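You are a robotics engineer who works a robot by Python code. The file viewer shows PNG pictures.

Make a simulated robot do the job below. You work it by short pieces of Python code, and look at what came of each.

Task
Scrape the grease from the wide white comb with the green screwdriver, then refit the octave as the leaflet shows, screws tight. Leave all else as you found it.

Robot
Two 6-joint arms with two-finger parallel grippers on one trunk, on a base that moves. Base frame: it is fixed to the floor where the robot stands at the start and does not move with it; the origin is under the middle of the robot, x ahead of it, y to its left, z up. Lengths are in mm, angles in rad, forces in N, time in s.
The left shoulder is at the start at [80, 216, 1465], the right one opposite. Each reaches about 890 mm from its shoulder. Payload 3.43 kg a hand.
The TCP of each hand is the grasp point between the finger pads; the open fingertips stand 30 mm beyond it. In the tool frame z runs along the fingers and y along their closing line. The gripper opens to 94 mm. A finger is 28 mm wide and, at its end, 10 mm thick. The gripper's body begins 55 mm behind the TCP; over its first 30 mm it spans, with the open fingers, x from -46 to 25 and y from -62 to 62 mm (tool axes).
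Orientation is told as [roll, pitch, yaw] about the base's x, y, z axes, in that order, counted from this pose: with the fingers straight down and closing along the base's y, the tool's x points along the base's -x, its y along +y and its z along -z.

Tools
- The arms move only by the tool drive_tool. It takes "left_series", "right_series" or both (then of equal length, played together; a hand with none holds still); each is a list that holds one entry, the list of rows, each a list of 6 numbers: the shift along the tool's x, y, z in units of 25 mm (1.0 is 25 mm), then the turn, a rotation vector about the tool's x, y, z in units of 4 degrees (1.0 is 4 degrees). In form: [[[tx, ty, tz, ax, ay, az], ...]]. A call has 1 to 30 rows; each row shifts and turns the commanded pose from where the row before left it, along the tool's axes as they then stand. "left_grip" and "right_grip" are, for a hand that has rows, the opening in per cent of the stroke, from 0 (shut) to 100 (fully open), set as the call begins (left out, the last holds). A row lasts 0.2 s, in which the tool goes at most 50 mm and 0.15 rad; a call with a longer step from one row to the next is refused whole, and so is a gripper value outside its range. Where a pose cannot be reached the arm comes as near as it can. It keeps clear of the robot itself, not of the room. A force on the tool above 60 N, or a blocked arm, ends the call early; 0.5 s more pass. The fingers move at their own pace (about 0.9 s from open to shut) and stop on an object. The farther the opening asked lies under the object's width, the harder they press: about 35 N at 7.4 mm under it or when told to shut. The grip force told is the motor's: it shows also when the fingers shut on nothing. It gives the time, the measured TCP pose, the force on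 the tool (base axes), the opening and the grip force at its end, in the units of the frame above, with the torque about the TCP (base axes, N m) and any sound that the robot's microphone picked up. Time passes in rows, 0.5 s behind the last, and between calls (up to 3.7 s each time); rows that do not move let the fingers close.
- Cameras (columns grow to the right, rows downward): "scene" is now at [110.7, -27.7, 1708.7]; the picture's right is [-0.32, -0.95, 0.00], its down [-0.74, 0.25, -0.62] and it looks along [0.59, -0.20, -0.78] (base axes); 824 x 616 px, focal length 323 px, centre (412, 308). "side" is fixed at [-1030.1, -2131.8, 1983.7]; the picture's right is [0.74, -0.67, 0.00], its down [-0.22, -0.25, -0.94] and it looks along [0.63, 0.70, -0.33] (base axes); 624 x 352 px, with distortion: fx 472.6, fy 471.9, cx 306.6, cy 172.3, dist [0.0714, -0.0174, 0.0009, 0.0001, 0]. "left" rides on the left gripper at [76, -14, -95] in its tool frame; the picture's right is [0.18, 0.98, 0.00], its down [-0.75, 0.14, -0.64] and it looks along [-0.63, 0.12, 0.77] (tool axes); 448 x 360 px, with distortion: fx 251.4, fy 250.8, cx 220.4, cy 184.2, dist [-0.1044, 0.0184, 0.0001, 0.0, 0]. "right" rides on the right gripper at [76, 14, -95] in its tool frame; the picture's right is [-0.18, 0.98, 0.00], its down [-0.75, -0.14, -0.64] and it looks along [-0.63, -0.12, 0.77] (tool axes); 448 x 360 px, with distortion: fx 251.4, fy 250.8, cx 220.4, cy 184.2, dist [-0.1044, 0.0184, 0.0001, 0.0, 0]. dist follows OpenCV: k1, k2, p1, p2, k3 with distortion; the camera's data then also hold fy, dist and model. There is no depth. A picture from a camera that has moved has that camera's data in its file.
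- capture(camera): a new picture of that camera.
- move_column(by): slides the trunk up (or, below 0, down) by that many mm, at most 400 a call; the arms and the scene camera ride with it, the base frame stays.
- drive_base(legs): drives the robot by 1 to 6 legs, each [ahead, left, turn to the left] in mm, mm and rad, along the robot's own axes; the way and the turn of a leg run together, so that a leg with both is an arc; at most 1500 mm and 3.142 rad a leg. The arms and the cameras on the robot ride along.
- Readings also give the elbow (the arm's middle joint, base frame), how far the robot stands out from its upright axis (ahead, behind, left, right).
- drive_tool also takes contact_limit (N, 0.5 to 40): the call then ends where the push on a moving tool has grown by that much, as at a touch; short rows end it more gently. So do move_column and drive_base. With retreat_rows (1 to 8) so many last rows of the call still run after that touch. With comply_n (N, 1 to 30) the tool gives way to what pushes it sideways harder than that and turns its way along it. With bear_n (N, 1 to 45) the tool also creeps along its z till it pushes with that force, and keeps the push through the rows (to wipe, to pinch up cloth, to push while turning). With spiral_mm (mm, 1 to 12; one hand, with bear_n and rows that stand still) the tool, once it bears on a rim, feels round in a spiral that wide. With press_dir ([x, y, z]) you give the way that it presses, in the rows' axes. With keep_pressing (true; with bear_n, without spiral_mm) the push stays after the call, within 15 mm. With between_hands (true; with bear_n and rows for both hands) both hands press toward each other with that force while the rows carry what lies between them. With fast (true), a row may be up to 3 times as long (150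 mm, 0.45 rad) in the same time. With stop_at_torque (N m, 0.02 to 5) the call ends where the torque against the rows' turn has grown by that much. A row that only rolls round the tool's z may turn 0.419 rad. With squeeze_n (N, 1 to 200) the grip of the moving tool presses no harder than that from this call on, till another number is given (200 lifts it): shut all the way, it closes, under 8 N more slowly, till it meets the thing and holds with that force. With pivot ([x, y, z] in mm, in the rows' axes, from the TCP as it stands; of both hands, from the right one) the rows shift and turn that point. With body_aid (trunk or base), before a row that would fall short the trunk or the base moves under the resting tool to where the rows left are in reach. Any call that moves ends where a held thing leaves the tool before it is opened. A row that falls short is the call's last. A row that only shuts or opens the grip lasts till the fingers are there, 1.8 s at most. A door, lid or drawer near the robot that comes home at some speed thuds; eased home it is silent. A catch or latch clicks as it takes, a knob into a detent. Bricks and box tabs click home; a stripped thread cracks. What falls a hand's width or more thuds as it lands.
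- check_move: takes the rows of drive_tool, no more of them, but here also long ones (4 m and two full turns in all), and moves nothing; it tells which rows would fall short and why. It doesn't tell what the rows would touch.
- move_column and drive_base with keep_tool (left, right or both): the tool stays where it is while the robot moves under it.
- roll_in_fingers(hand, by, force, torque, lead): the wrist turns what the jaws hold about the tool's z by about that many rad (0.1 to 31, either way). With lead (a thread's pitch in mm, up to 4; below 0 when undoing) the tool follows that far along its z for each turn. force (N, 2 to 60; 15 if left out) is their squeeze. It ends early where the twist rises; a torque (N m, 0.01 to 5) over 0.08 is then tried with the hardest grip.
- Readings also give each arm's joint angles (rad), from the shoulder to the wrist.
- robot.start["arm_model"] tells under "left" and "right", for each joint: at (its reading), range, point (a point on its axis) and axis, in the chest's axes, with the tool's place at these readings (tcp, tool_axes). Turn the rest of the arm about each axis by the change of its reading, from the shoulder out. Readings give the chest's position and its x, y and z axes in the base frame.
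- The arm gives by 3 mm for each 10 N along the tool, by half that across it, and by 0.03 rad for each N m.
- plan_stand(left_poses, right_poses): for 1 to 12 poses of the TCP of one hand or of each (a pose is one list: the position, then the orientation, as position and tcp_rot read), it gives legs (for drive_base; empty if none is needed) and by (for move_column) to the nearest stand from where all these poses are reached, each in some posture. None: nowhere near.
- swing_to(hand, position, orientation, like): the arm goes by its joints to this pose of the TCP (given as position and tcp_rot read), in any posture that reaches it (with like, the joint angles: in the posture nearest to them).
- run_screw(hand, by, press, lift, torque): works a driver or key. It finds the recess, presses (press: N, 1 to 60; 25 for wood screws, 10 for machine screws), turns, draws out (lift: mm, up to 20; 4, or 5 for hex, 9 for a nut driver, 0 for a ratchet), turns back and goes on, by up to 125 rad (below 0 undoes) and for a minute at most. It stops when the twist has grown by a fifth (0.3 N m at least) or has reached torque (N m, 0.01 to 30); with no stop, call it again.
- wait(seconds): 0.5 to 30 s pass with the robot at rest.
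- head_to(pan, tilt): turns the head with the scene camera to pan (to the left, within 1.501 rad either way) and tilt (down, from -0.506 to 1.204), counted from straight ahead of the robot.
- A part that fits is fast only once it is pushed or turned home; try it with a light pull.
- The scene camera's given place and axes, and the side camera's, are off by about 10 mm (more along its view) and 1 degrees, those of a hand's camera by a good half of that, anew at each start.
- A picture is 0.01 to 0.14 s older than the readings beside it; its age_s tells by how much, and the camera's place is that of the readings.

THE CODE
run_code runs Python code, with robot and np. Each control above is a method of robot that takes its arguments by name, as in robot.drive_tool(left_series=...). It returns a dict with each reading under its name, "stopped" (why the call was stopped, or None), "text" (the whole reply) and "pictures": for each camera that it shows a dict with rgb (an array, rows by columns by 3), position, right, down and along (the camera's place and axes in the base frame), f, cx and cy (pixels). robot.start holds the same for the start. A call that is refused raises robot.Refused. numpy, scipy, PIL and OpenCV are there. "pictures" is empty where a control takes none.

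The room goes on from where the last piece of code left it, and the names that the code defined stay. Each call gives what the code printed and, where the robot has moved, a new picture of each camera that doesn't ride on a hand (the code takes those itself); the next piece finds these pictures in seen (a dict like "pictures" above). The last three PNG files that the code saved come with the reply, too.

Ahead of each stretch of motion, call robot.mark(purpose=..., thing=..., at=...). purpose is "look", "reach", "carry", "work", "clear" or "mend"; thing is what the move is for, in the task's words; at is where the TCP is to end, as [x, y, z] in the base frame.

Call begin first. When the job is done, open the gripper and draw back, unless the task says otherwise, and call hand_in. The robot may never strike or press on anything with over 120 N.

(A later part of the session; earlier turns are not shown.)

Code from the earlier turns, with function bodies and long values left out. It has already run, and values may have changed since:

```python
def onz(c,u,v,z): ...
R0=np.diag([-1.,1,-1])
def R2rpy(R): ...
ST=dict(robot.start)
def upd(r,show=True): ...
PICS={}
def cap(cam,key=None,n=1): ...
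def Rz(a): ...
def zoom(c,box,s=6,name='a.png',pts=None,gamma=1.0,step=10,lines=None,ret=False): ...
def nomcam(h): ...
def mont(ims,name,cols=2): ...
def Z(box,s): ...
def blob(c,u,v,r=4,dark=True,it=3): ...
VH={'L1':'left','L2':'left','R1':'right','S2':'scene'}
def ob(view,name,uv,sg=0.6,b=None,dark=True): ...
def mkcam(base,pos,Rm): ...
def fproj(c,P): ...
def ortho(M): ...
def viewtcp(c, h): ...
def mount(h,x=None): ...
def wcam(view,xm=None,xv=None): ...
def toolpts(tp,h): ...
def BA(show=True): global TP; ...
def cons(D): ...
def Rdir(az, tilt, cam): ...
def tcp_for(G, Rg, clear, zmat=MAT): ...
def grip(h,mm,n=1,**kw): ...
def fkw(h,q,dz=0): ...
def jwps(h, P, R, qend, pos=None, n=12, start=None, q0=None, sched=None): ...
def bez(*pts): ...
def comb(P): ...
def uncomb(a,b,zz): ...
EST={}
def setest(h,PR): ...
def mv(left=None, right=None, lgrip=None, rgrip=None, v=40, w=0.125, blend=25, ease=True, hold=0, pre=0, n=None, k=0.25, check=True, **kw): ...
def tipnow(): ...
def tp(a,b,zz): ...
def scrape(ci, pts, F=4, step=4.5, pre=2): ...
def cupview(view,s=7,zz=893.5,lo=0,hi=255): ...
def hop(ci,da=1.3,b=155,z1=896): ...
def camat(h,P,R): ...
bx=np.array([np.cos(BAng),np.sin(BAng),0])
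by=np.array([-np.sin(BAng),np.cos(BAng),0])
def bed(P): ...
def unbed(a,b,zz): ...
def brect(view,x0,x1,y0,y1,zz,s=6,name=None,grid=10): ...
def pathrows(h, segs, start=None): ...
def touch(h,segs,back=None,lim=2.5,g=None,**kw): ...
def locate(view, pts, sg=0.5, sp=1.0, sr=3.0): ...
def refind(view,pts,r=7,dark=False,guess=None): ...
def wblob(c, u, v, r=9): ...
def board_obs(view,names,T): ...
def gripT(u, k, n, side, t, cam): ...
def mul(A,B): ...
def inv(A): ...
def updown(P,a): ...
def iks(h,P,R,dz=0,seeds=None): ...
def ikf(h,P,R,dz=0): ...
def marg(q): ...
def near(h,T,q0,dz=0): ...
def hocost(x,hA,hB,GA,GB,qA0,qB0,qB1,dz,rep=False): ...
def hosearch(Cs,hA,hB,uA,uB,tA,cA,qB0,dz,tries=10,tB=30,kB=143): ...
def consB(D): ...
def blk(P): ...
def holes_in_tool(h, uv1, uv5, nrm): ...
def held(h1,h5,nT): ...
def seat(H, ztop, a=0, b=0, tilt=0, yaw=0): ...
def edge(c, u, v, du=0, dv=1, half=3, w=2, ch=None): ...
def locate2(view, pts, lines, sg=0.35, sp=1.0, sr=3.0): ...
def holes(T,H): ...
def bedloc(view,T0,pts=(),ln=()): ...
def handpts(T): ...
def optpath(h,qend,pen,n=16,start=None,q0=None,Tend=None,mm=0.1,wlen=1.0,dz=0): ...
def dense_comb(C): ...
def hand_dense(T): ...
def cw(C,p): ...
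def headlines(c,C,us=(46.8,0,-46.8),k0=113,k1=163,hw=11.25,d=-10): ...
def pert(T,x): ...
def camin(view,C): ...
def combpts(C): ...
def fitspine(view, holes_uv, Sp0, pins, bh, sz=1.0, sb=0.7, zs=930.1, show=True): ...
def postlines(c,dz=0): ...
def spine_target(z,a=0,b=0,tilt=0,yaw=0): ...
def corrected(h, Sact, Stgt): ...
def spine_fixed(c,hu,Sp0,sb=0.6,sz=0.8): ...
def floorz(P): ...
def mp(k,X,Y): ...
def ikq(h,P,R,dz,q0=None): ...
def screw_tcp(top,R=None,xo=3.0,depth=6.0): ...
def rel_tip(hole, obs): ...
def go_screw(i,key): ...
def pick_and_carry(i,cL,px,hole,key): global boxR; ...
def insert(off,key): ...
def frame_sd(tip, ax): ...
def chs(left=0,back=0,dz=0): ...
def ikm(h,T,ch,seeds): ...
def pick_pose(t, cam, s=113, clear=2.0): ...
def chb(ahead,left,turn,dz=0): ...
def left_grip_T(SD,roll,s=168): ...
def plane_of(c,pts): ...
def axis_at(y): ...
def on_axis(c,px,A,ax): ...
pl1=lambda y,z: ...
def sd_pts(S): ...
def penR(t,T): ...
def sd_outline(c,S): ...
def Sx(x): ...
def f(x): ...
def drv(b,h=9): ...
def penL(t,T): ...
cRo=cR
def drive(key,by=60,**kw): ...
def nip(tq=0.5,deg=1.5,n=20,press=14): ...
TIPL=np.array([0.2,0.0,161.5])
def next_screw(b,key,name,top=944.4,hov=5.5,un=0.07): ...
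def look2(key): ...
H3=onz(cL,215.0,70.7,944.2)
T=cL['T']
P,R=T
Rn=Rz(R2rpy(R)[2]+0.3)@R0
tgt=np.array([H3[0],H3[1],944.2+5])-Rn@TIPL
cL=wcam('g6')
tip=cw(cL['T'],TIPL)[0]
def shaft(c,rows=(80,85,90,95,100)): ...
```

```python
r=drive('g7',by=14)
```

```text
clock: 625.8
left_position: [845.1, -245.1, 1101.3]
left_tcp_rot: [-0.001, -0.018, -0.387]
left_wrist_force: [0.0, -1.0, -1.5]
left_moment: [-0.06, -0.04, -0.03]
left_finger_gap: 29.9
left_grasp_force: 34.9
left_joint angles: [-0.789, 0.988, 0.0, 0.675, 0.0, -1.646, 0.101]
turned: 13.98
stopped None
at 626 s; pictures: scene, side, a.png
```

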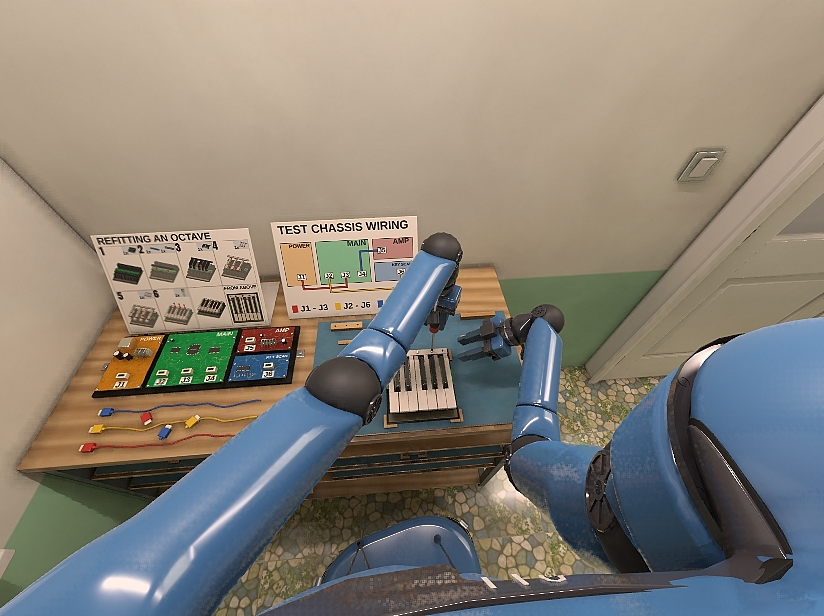

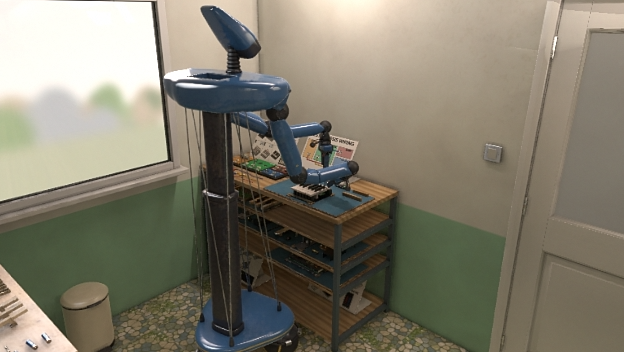

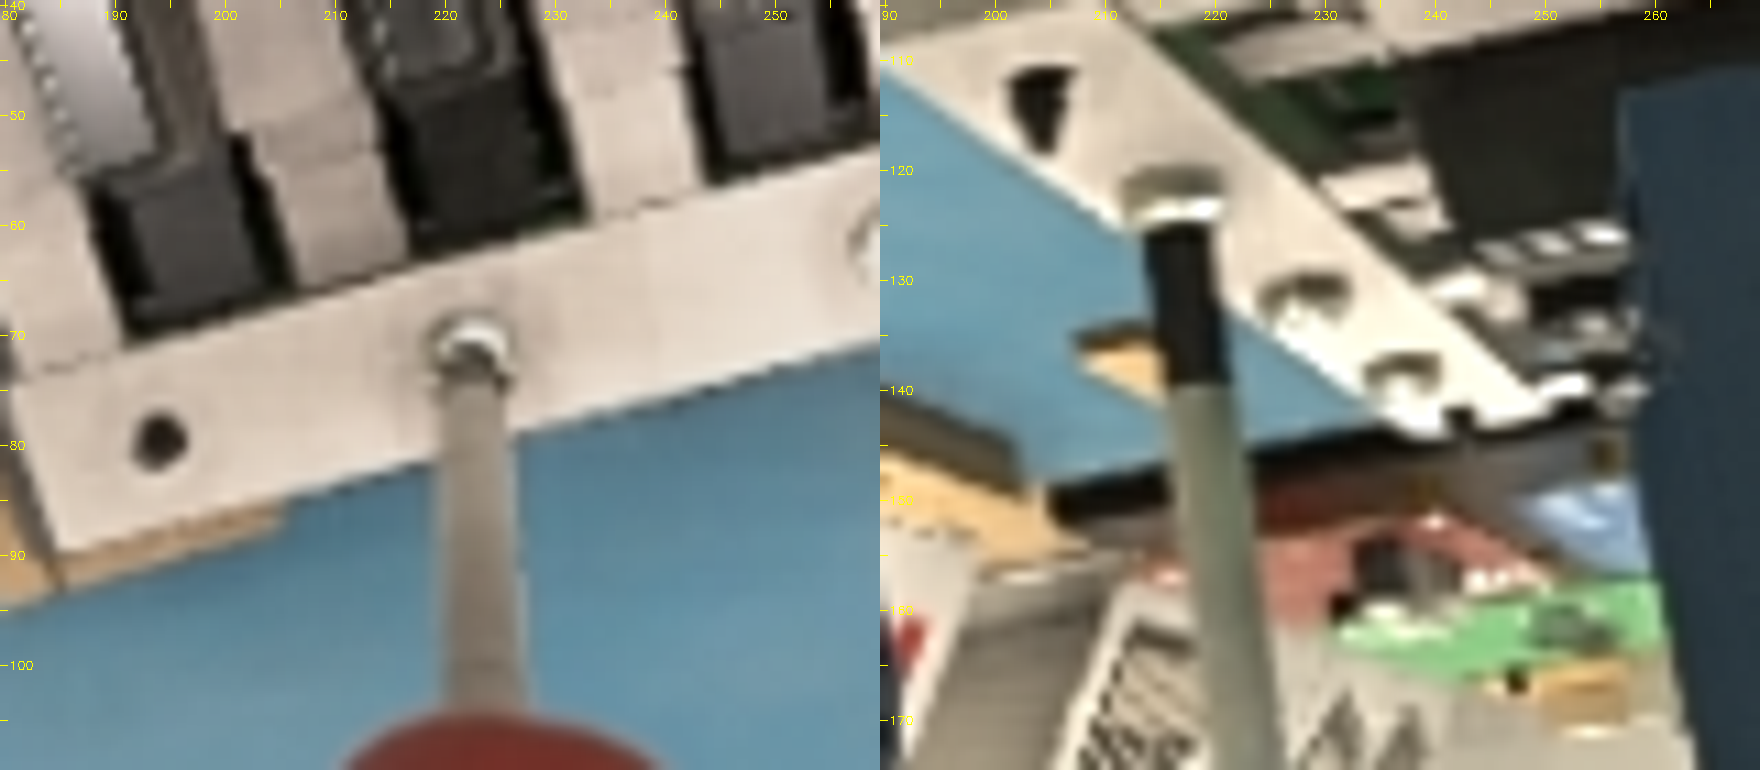

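```python
r=drive('g8',by=14,torque=0.15)
```

```text
clock: 637.4
left_position: [846.2, -243.6, 1100.1]
left_tcp_rot: [0.002, -0.024, -2.027]
left_wrist_force: [-0.9, 0.1, 1.3]
left_moment: [0.0, 0.21, 0.01]
left_finger_gap: 29.9
left_grasp_force: 34.8
left_joint angles: [-0.78, 1.011, 0.0, 0.628, 0.024, -1.637, -1.55]
turned: 3.264
stopped: the twist has grown
stopped the twist has grown
at 637 s; pictures: scene, side, a.png
```

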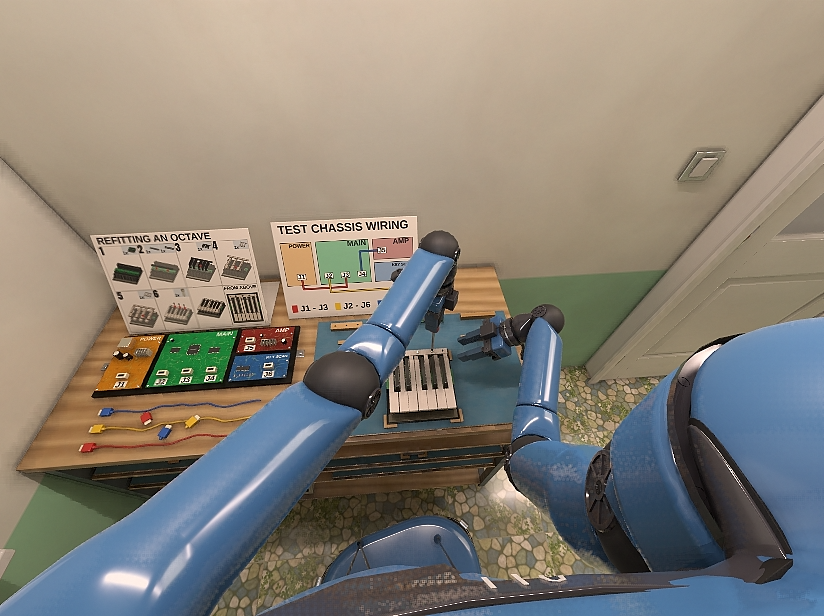

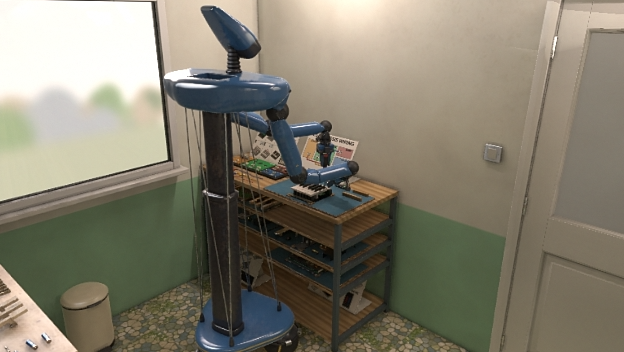

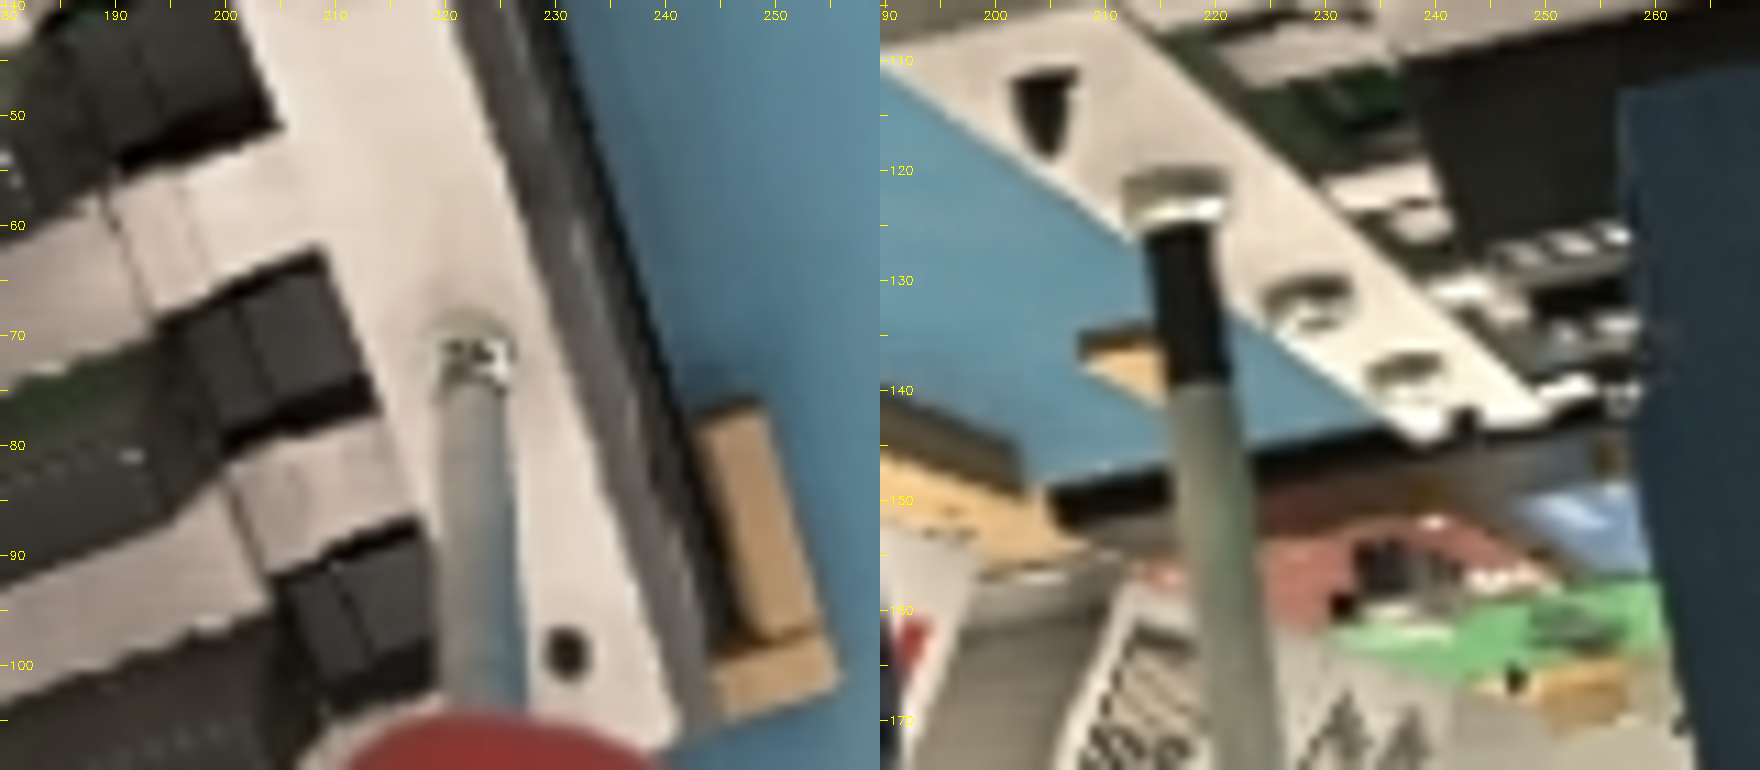

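```python
def nip2(tq,deg=2.0,n=6,press=12,pre=0):
    q0=ST['left_joint angles'][6]
    r=robot.drive_tool(left_series=[[[0.]*6]*pre+[[0,0,0,0,0,deg/4]]*n],bear_n=press,stop_at_torque=tq);upd(r,False)
    extra=[l for l in r['text'].split('\n') if l.split(':')[0] not in robot.start.keys() and 'joints allow' not in l]
    print('d %.1f deg'%np.degrees(q0-ST['left_joint angles'][6]),'q6',ST['left_joint angles'][6],'P',r['left_position'],r['left_tcp_rot'],'F',r['left_wrist_force'],'M',r['left_moment'],'gap',r['left_finger_gap'],r['stopped'],extra);return r
for i in range(4):
    m=max(ST['left_moment'][2],0)
    r=nip2(max(0.5-m,0.1),pre=3 if i==0 else 0)
    if r['stopped'] or r['left_moment'][2]>0.46: break
c=cap('left','g9',4);VH['g9']='left';c2=cap('right','g9r',4);VH['g9r']='right'
mont([zoom(c,(180,40,260,130),9,ret=True,step=5),zoom(c2,(190,105,270,175),11,ret=True,step=5)],'a.png')
```

```text
d 11.9 deg q6 -1.758 P [843.4, -244.1, 1099.9] [0.005, -0.017, -2.236] F [-1.5, 0.7, 13.0] M [0.11, 0.29, 0.17] gap 29.9 None []
d 11.6 deg q6 -1.96 P [844.7, -244.4, 1101.7] [0.006, -0.011, -2.442] F [-1.5, 2.8, 11.9] M [0.2, 0.28, 0.15] gap 29.9 None []
d 12.1 deg q6 -2.171 P [844.7, -244.0, 1101.7] [0.007, -0.012, -2.655] F [-1.9, 1.2, 11.7] M [0.19, 0.29, 0.1] gap 29.9 None []
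d 11.8 deg q6 -2.377 P [844.7, -244.0, 1101.7] [0.009, -0.01, -2.86] F [-3.0, 2.6, 11.7] M [0.27, 0.27, 0.19] gap 29.9 None []
at 645 s; pictures: scene, side, a.png
```

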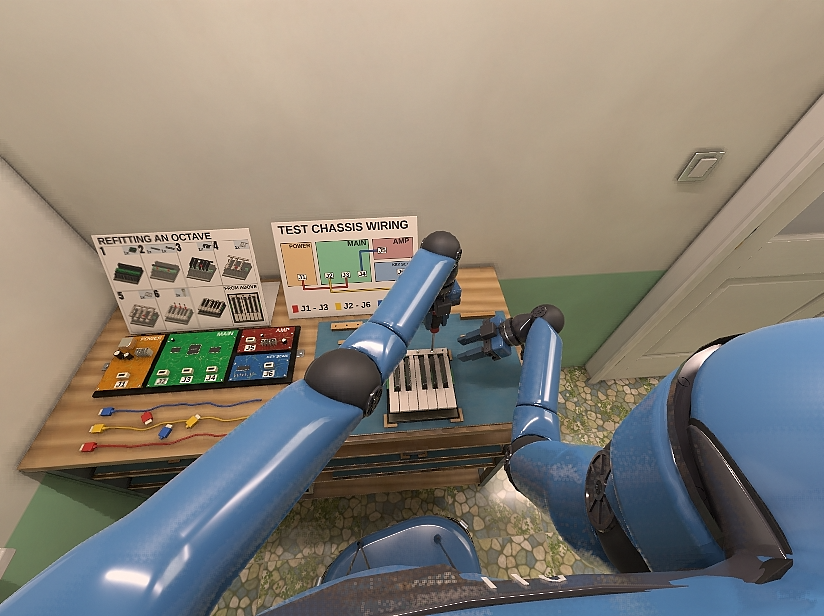

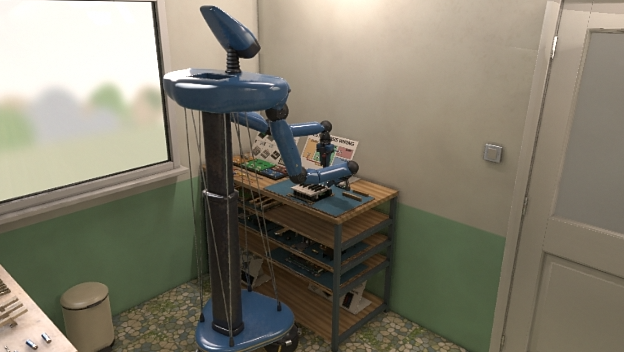

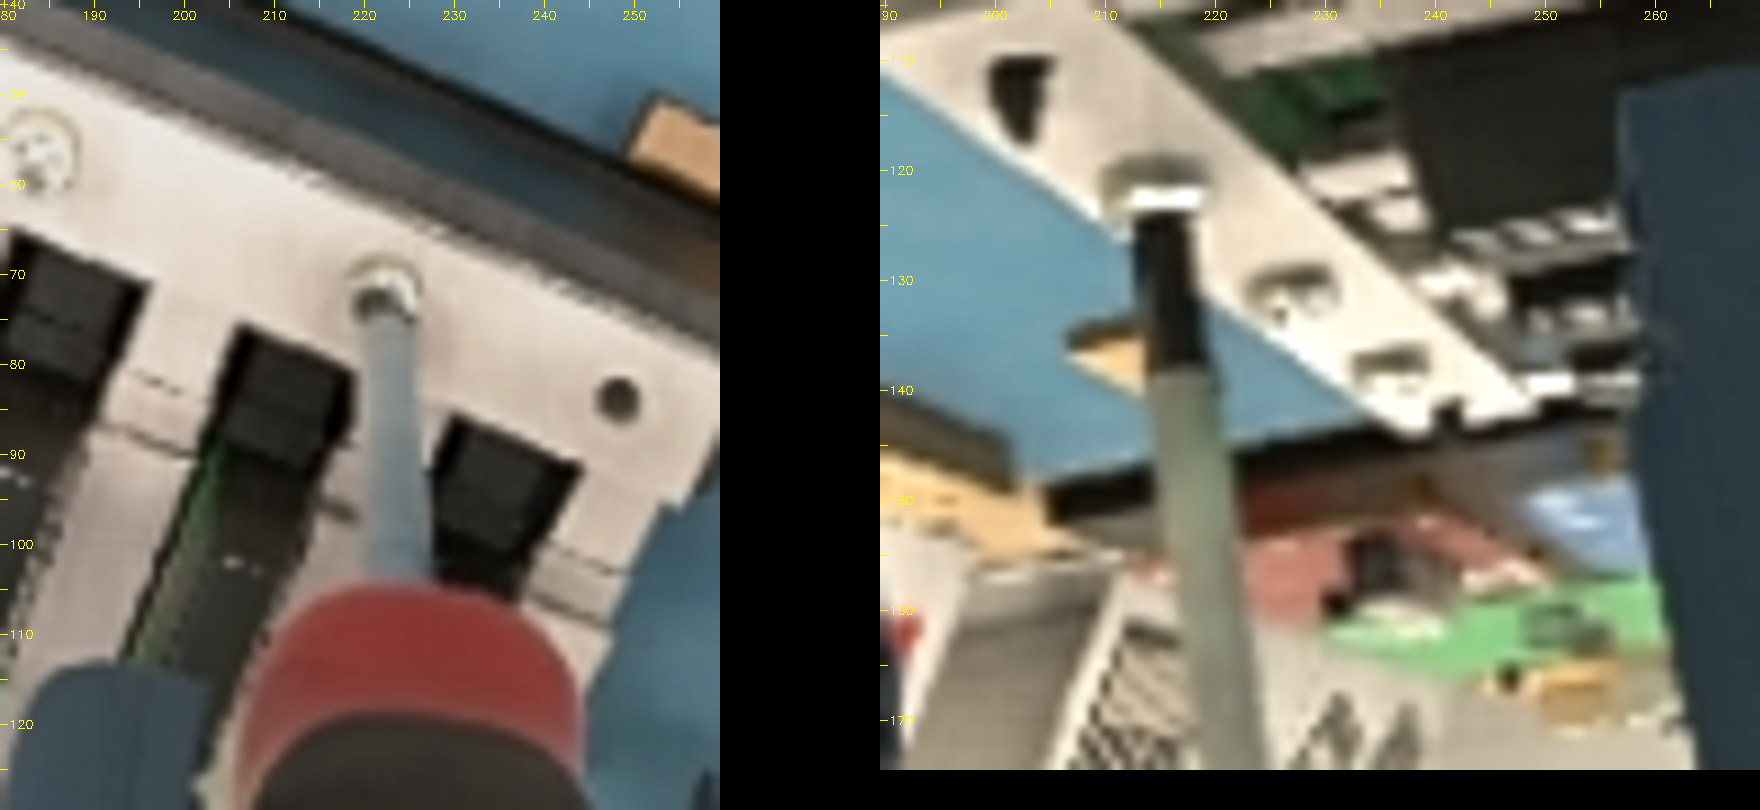

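```python
ks=[k for k in PICS if VH.get(k)=='right' and 'tcp' in PICS[k] and np.linalg.norm(PICS[k]['tcp']-np.array([824,-339,994.7]))<8]
for k in ks: print(k,PICS[k]['tcp'],PICS[k]['rot'])
print(cRo['position'], bed(np.array(cRo['position'])))
for b in(40,0,-40):
    p=fproj(cRo,[unbed(0,b,941),unbed(0,b,942)]);print(b,p[0],p[1]-p[0])
```

```text
e1r [ 824.8 -339.5  993.7] [ 0.   -0.84  1.46]
e2r [ 825.3 -339.4  994. ] [ 0.   -0.84  1.46]
e3r [ 825.3 -339.2  993.7] [ 0.   -0.84  1.46]
e4r [ 824.  -339.7  993.4] [ 0.   -0.84  1.46]
e5r [ 824.2 -339.7  993.4] [ 0.   -0.84  1.46]
f1r [ 823.8 -339.6  993.4] [ 0.   -0.84  1.46]
f2r [ 823.9 -339.7  993.4] [ 0.   -0.84  1.46]
f3r [ 823.9 -339.8  993.4] [ 0.   -0.84  1.46]
f4r [ 824.2 -338.6  994.6] [-0.   -0.84  1.46]
f5r [ 823.9 -338.7  994.7] [-0.   -0.84  1.46]
m9r [ 823.9 -338.7  994.7] [-0.   -0.84  1.46]
m10r [ 822.6 -339.3  995.4] [-0.01 -0.84  1.46]
g1r [ 825.4 -339.3  993.4] [ 0.   -0.84  1.46]
g2r [ 825.4 -339.6  994. ] [ 0.   -0.84  1.46]
g3r [ 825.4 -339.5  994.1] [ 0.   -0.84  1.46]
g4r [ 825.4 -339.5  994.1] [ 0.   -0.84  1.46]
g5r [ 825.3 -339.5  994. ] [ 0.   -0.84  1.46]
g6r [ 825.5 -339.6  993.9] [ 0.   -0.84  1.46]
g7r [ 825.3 -339.5  994.1] [ 0.   -0.84  1.46]
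g8r [ 825.7 -339.5  993.8] [ 0.   -0.84  1.46]
g9r [ 823.9 -339.3  994.4] [-0.   -0.84  1.47]
[ 799.82 -455.65 1003.94] [ -59.36 -247.29 1003.94]
40 [237.2  139.18] [0.12 0.83]
0 [228.24 132.37] [0.13 0.95]
-40 [216.16 123.23] [0.15 1.11]
at 645 s; pictures: none, as the robot has not moved
```

```python
mont([zoom(PICS[k],(198,106,248,148),12,ret=True,step=5) for k in('e1r','e5r','f1r')],'a.png')
mont([zoom(PICS[k],(198,106,248,148),12,ret=True,step=5) for k in('g2r','g6r','g8r')],'b.png')
```

```text
at 645 s; pictures: a.png, b.png
```

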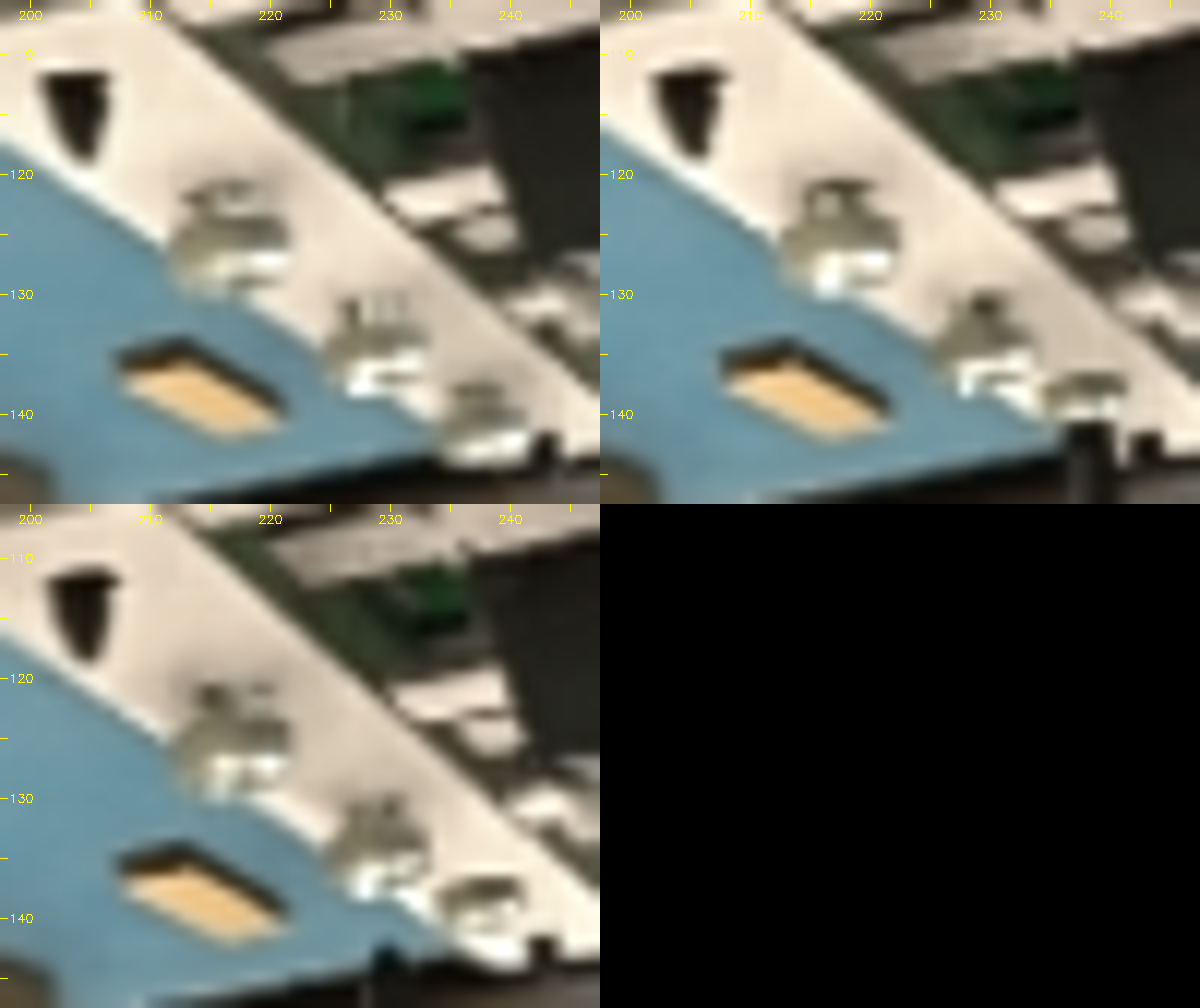

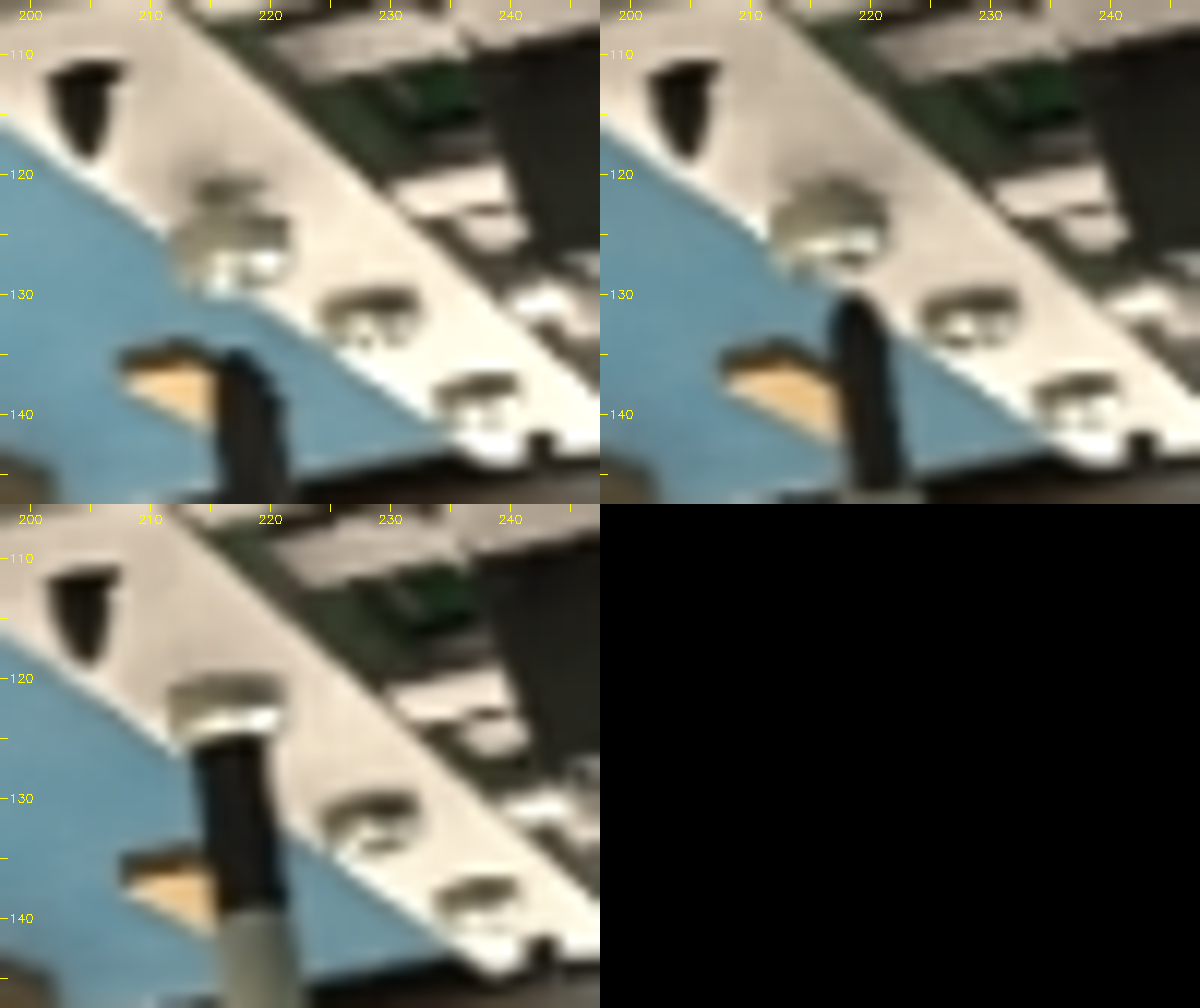

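```python
r=drive('g10',by=7,torque=0.5)
```

```text
clock: 667.7
left_position: [845.1, -244.9, 1101.7]
left_tcp_rot: [0.004, -0.012, -1.6]
left_wrist_force: [-1.0, -0.5, 0.4]
left_moment: [0.03, 0.13, 0.02]
left_finger_gap: 29.9
left_grasp_force: 34.9
left_joint angles: [-0.785, 0.997, 0.0, 0.656, 0.012, -1.642, -1.117]
turned: 1.78
stopped: the twist has grown
stopped the twist has grown
at 668 s; pictures: scene, side, a.png
```

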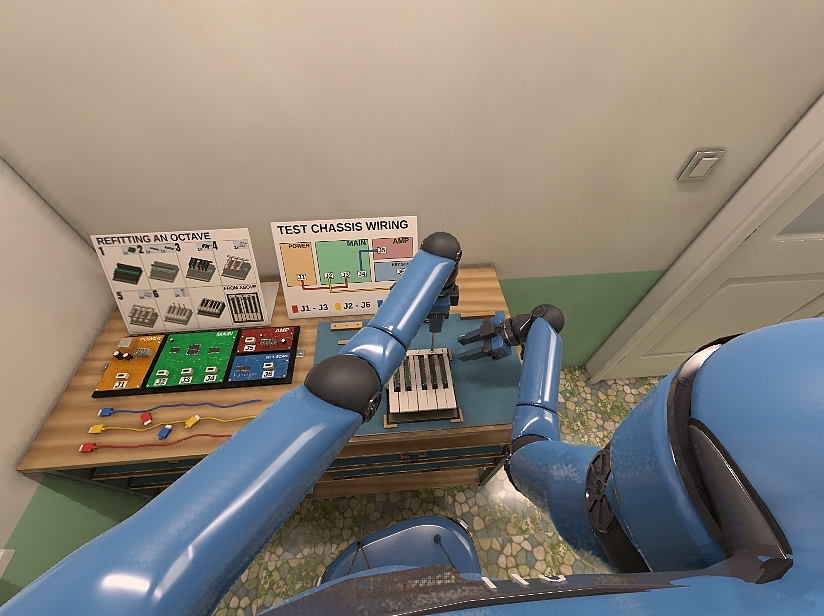

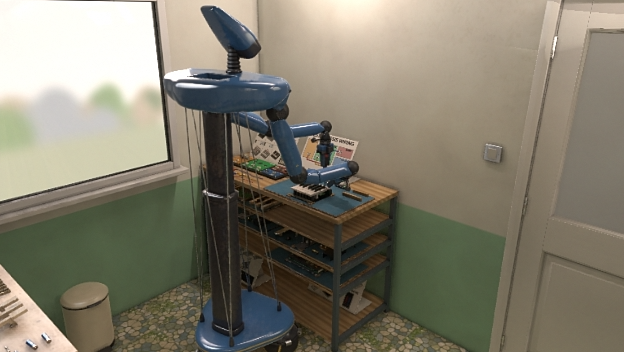

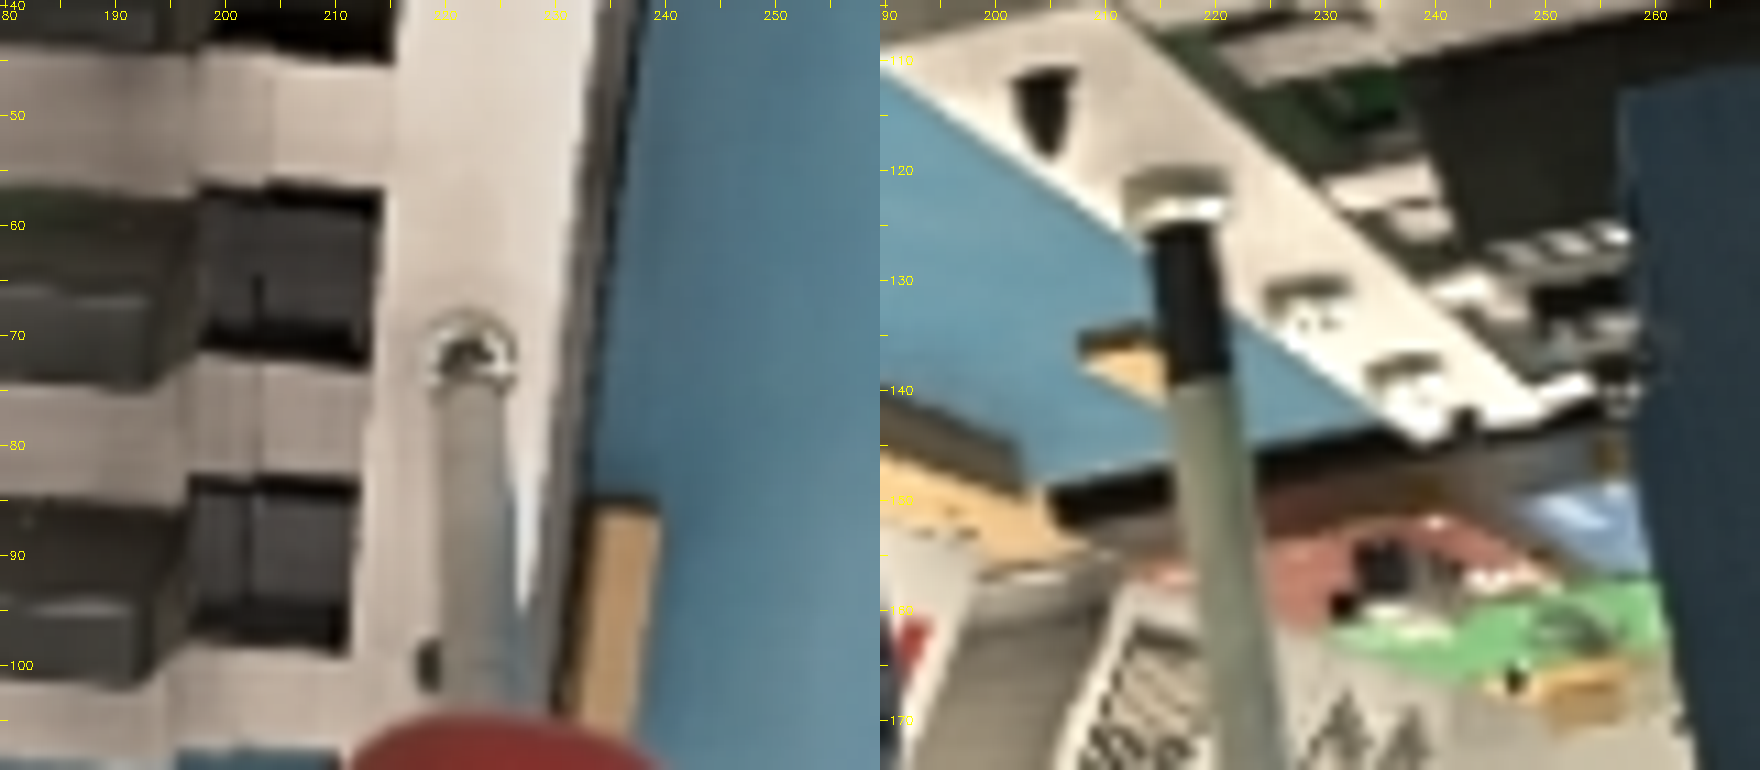

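```python
r=nip2(0.5,deg=1.5,n=10,press=13,pre=3)
c=cap('left','g11',4);VH['g11']='left';c2=cap('right','g11r',4);VH['g11r']='right'
mont([zoom(c,(180,40,260,130),9,ret=True,step=5),zoom(c2,(190,105,270,175),11,ret=True,step=5)],'a.png')
```

```text
d 2.7 deg q6 -1.164 P [846.1, -247.0, 1100.4] [-0.002, -0.008, -1.649] F [-0.7, 0.8, 0.9] M [0.01, 0.1, 0.02] gap 29.9 stopped in row 7 (left hand): the torque grew by the amount asked; the commanded pose is now the measured one ['stopped in row 7 (left hand): the torque grew by the amount asked; the commanded pose is now the measured one']
at 670 s; pictures: scene, side, a.png
```

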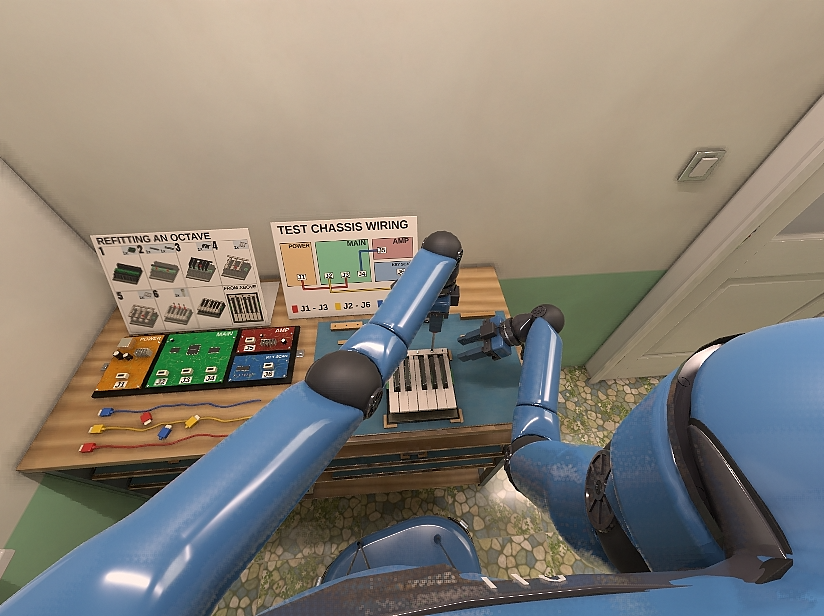

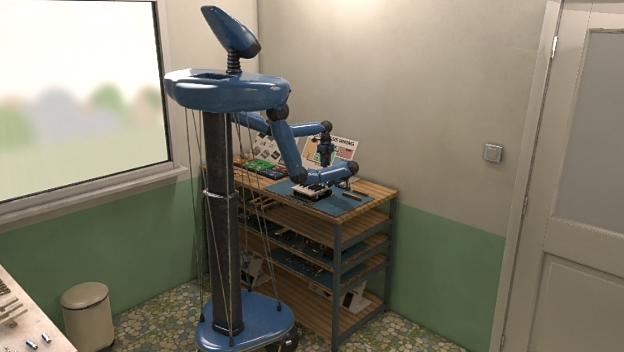

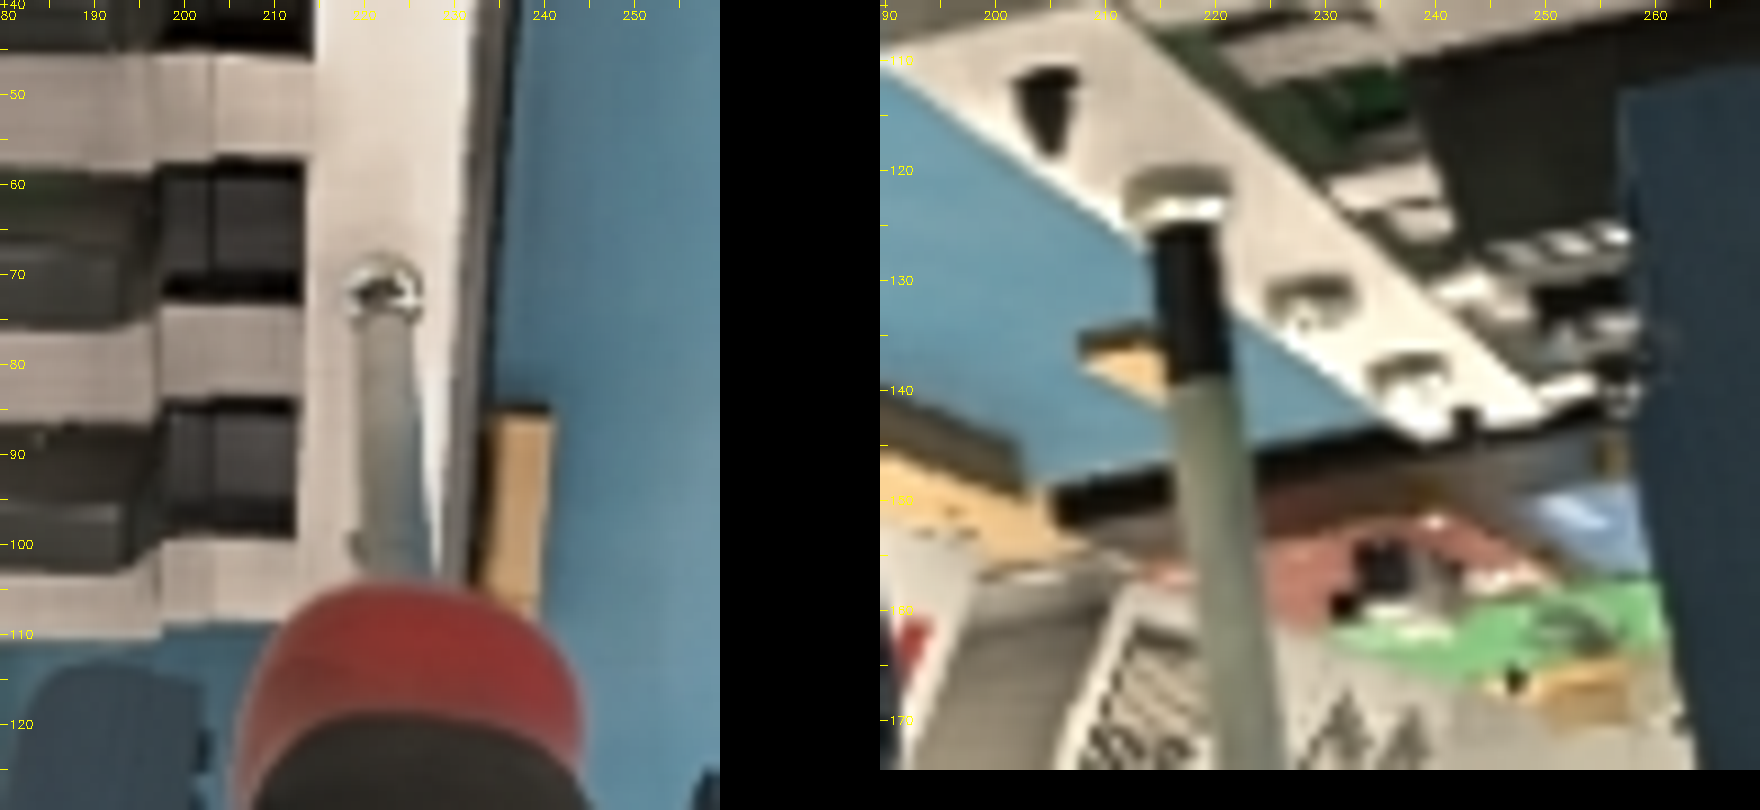

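```python
cL=next_screw(-0.5,'h1','middle',top=941.4,hov=5.5,un=0.05)
```

```text
left P [843.7, -204.1, 1107.3] rot [0.005, -0.002, -1.593] F [0.1, -0.4, -1.1] M [0.01, -0.01, -0.04] gap 29.9 grip 34.8 q [-0.733, 0.902, 0.0, 0.867, 0.0, -1.765, -1.164]
t 671.4 chest [261.6, -172.8, 1481.5] stopped None ['left_mean force: [0.32, -0.03, -0.97]', 'right_mean force: [0.02, -0.13, -0.49]', "left joints allow a turn about the tool's z of: [1.745, -4.189]"]
 miss left [ 1.66  0.96 -1.1 ] [-0.12 -0.28  0.35]
tip [  1.66   0.16 945.55]
at 671 s; pictures: scene, side, a.png
```

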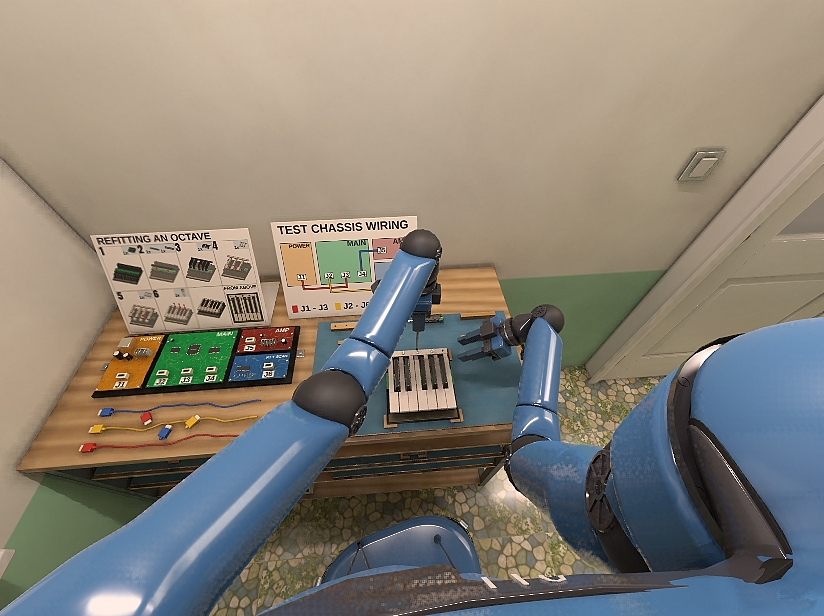

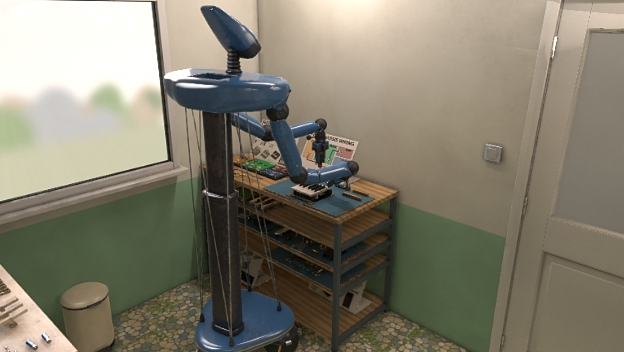

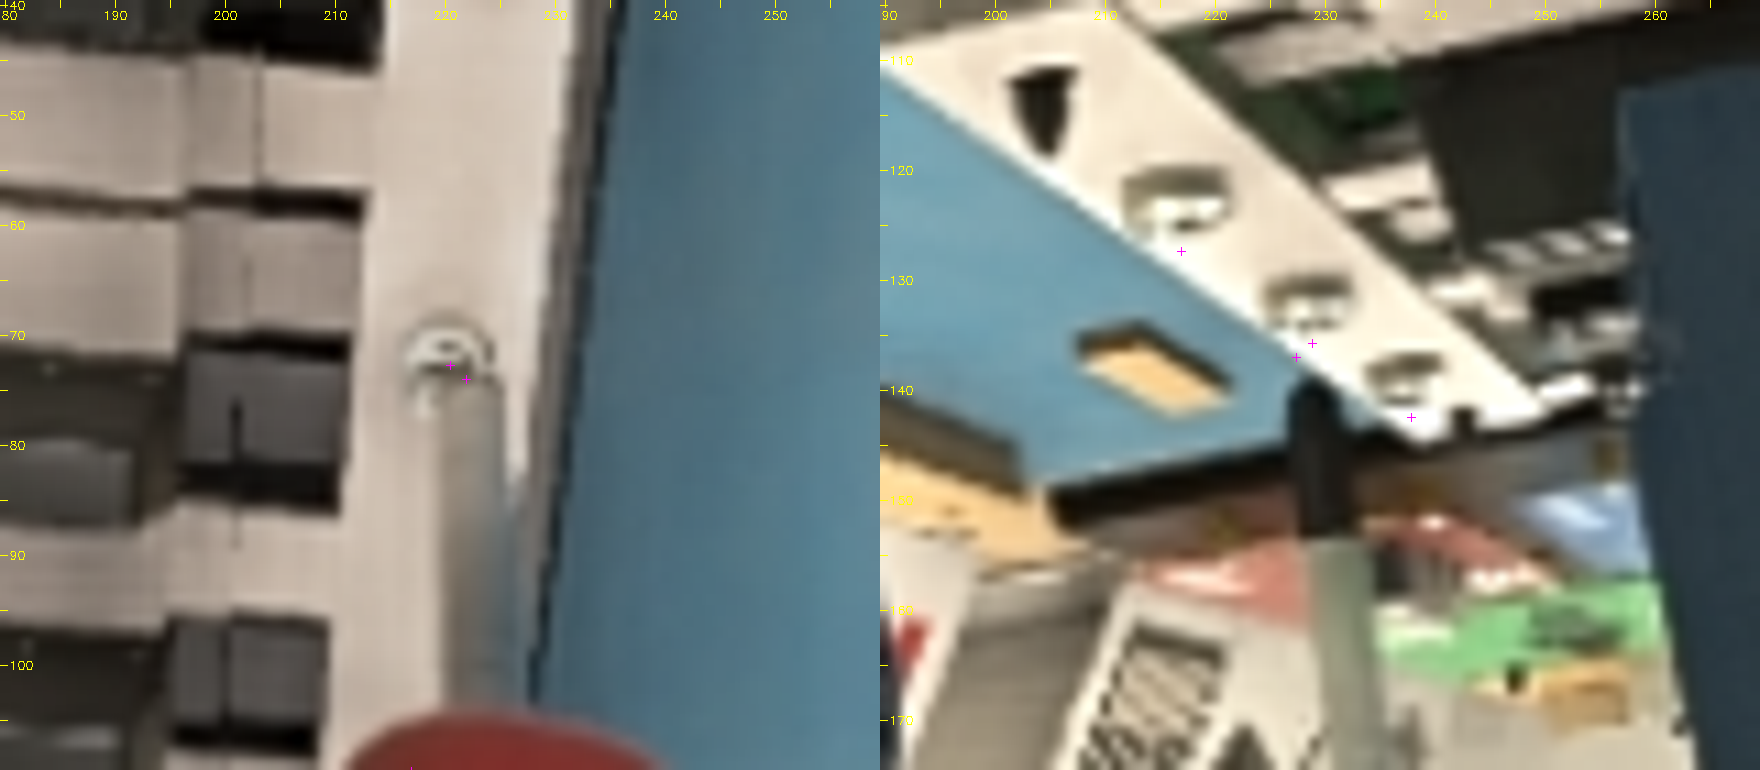

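```python
P,R=EST['left']
tgt=P-1.5*np.array(bx)+0.2*np.array(by)+[0,0,0.3]
robot.mark(purpose='work',thing='middle screw',at=[float(x) for x in tgt+[0,0,-7]])
r=mv(left=[(tgt,R)],n=1,hold=0,k=0.3)
r=drive('h2',by=3,torque=0.55,press=12)
```

```text
left P [840.9, -204.6, 1107.9] rot [0.007, -0.004, -1.593] F [0.5, -0.5, -0.8] M [-0.03, 0.03, -0.01] gap 29.9 grip 34.5 q [-0.735, 0.895, 0.0, 0.883, 0.0, -1.772, -1.162]
t 671.9 chest [261.4, -172.6, 1481.5] stopped None ["left joints allow a turn about the tool's z of: [1.745, -4.189]"]
 miss left [-0.29 -0.02 -0.36] [-0.19 -0.28  0.21]
clock: 729.7
left_position: [839.8, -200.3, 1100.3]
left_tcp_rot: [-0.004, -0.016, 0.264]
left_wrist_force: [-0.5, 1.3, 0.6]
left_moment: [0.08, -0.01, 0.07]
left_finger_gap: 30.0
left_grasp_force: 35.0
left_joint angles: [-0.731, 0.869, 0.0, 0.909, -0.007, -1.763, 0.689]
turned: 0.07
stopped: the twist has grown
stopped the twist has grown
at 730 s; pictures: scene, side, a.png
```

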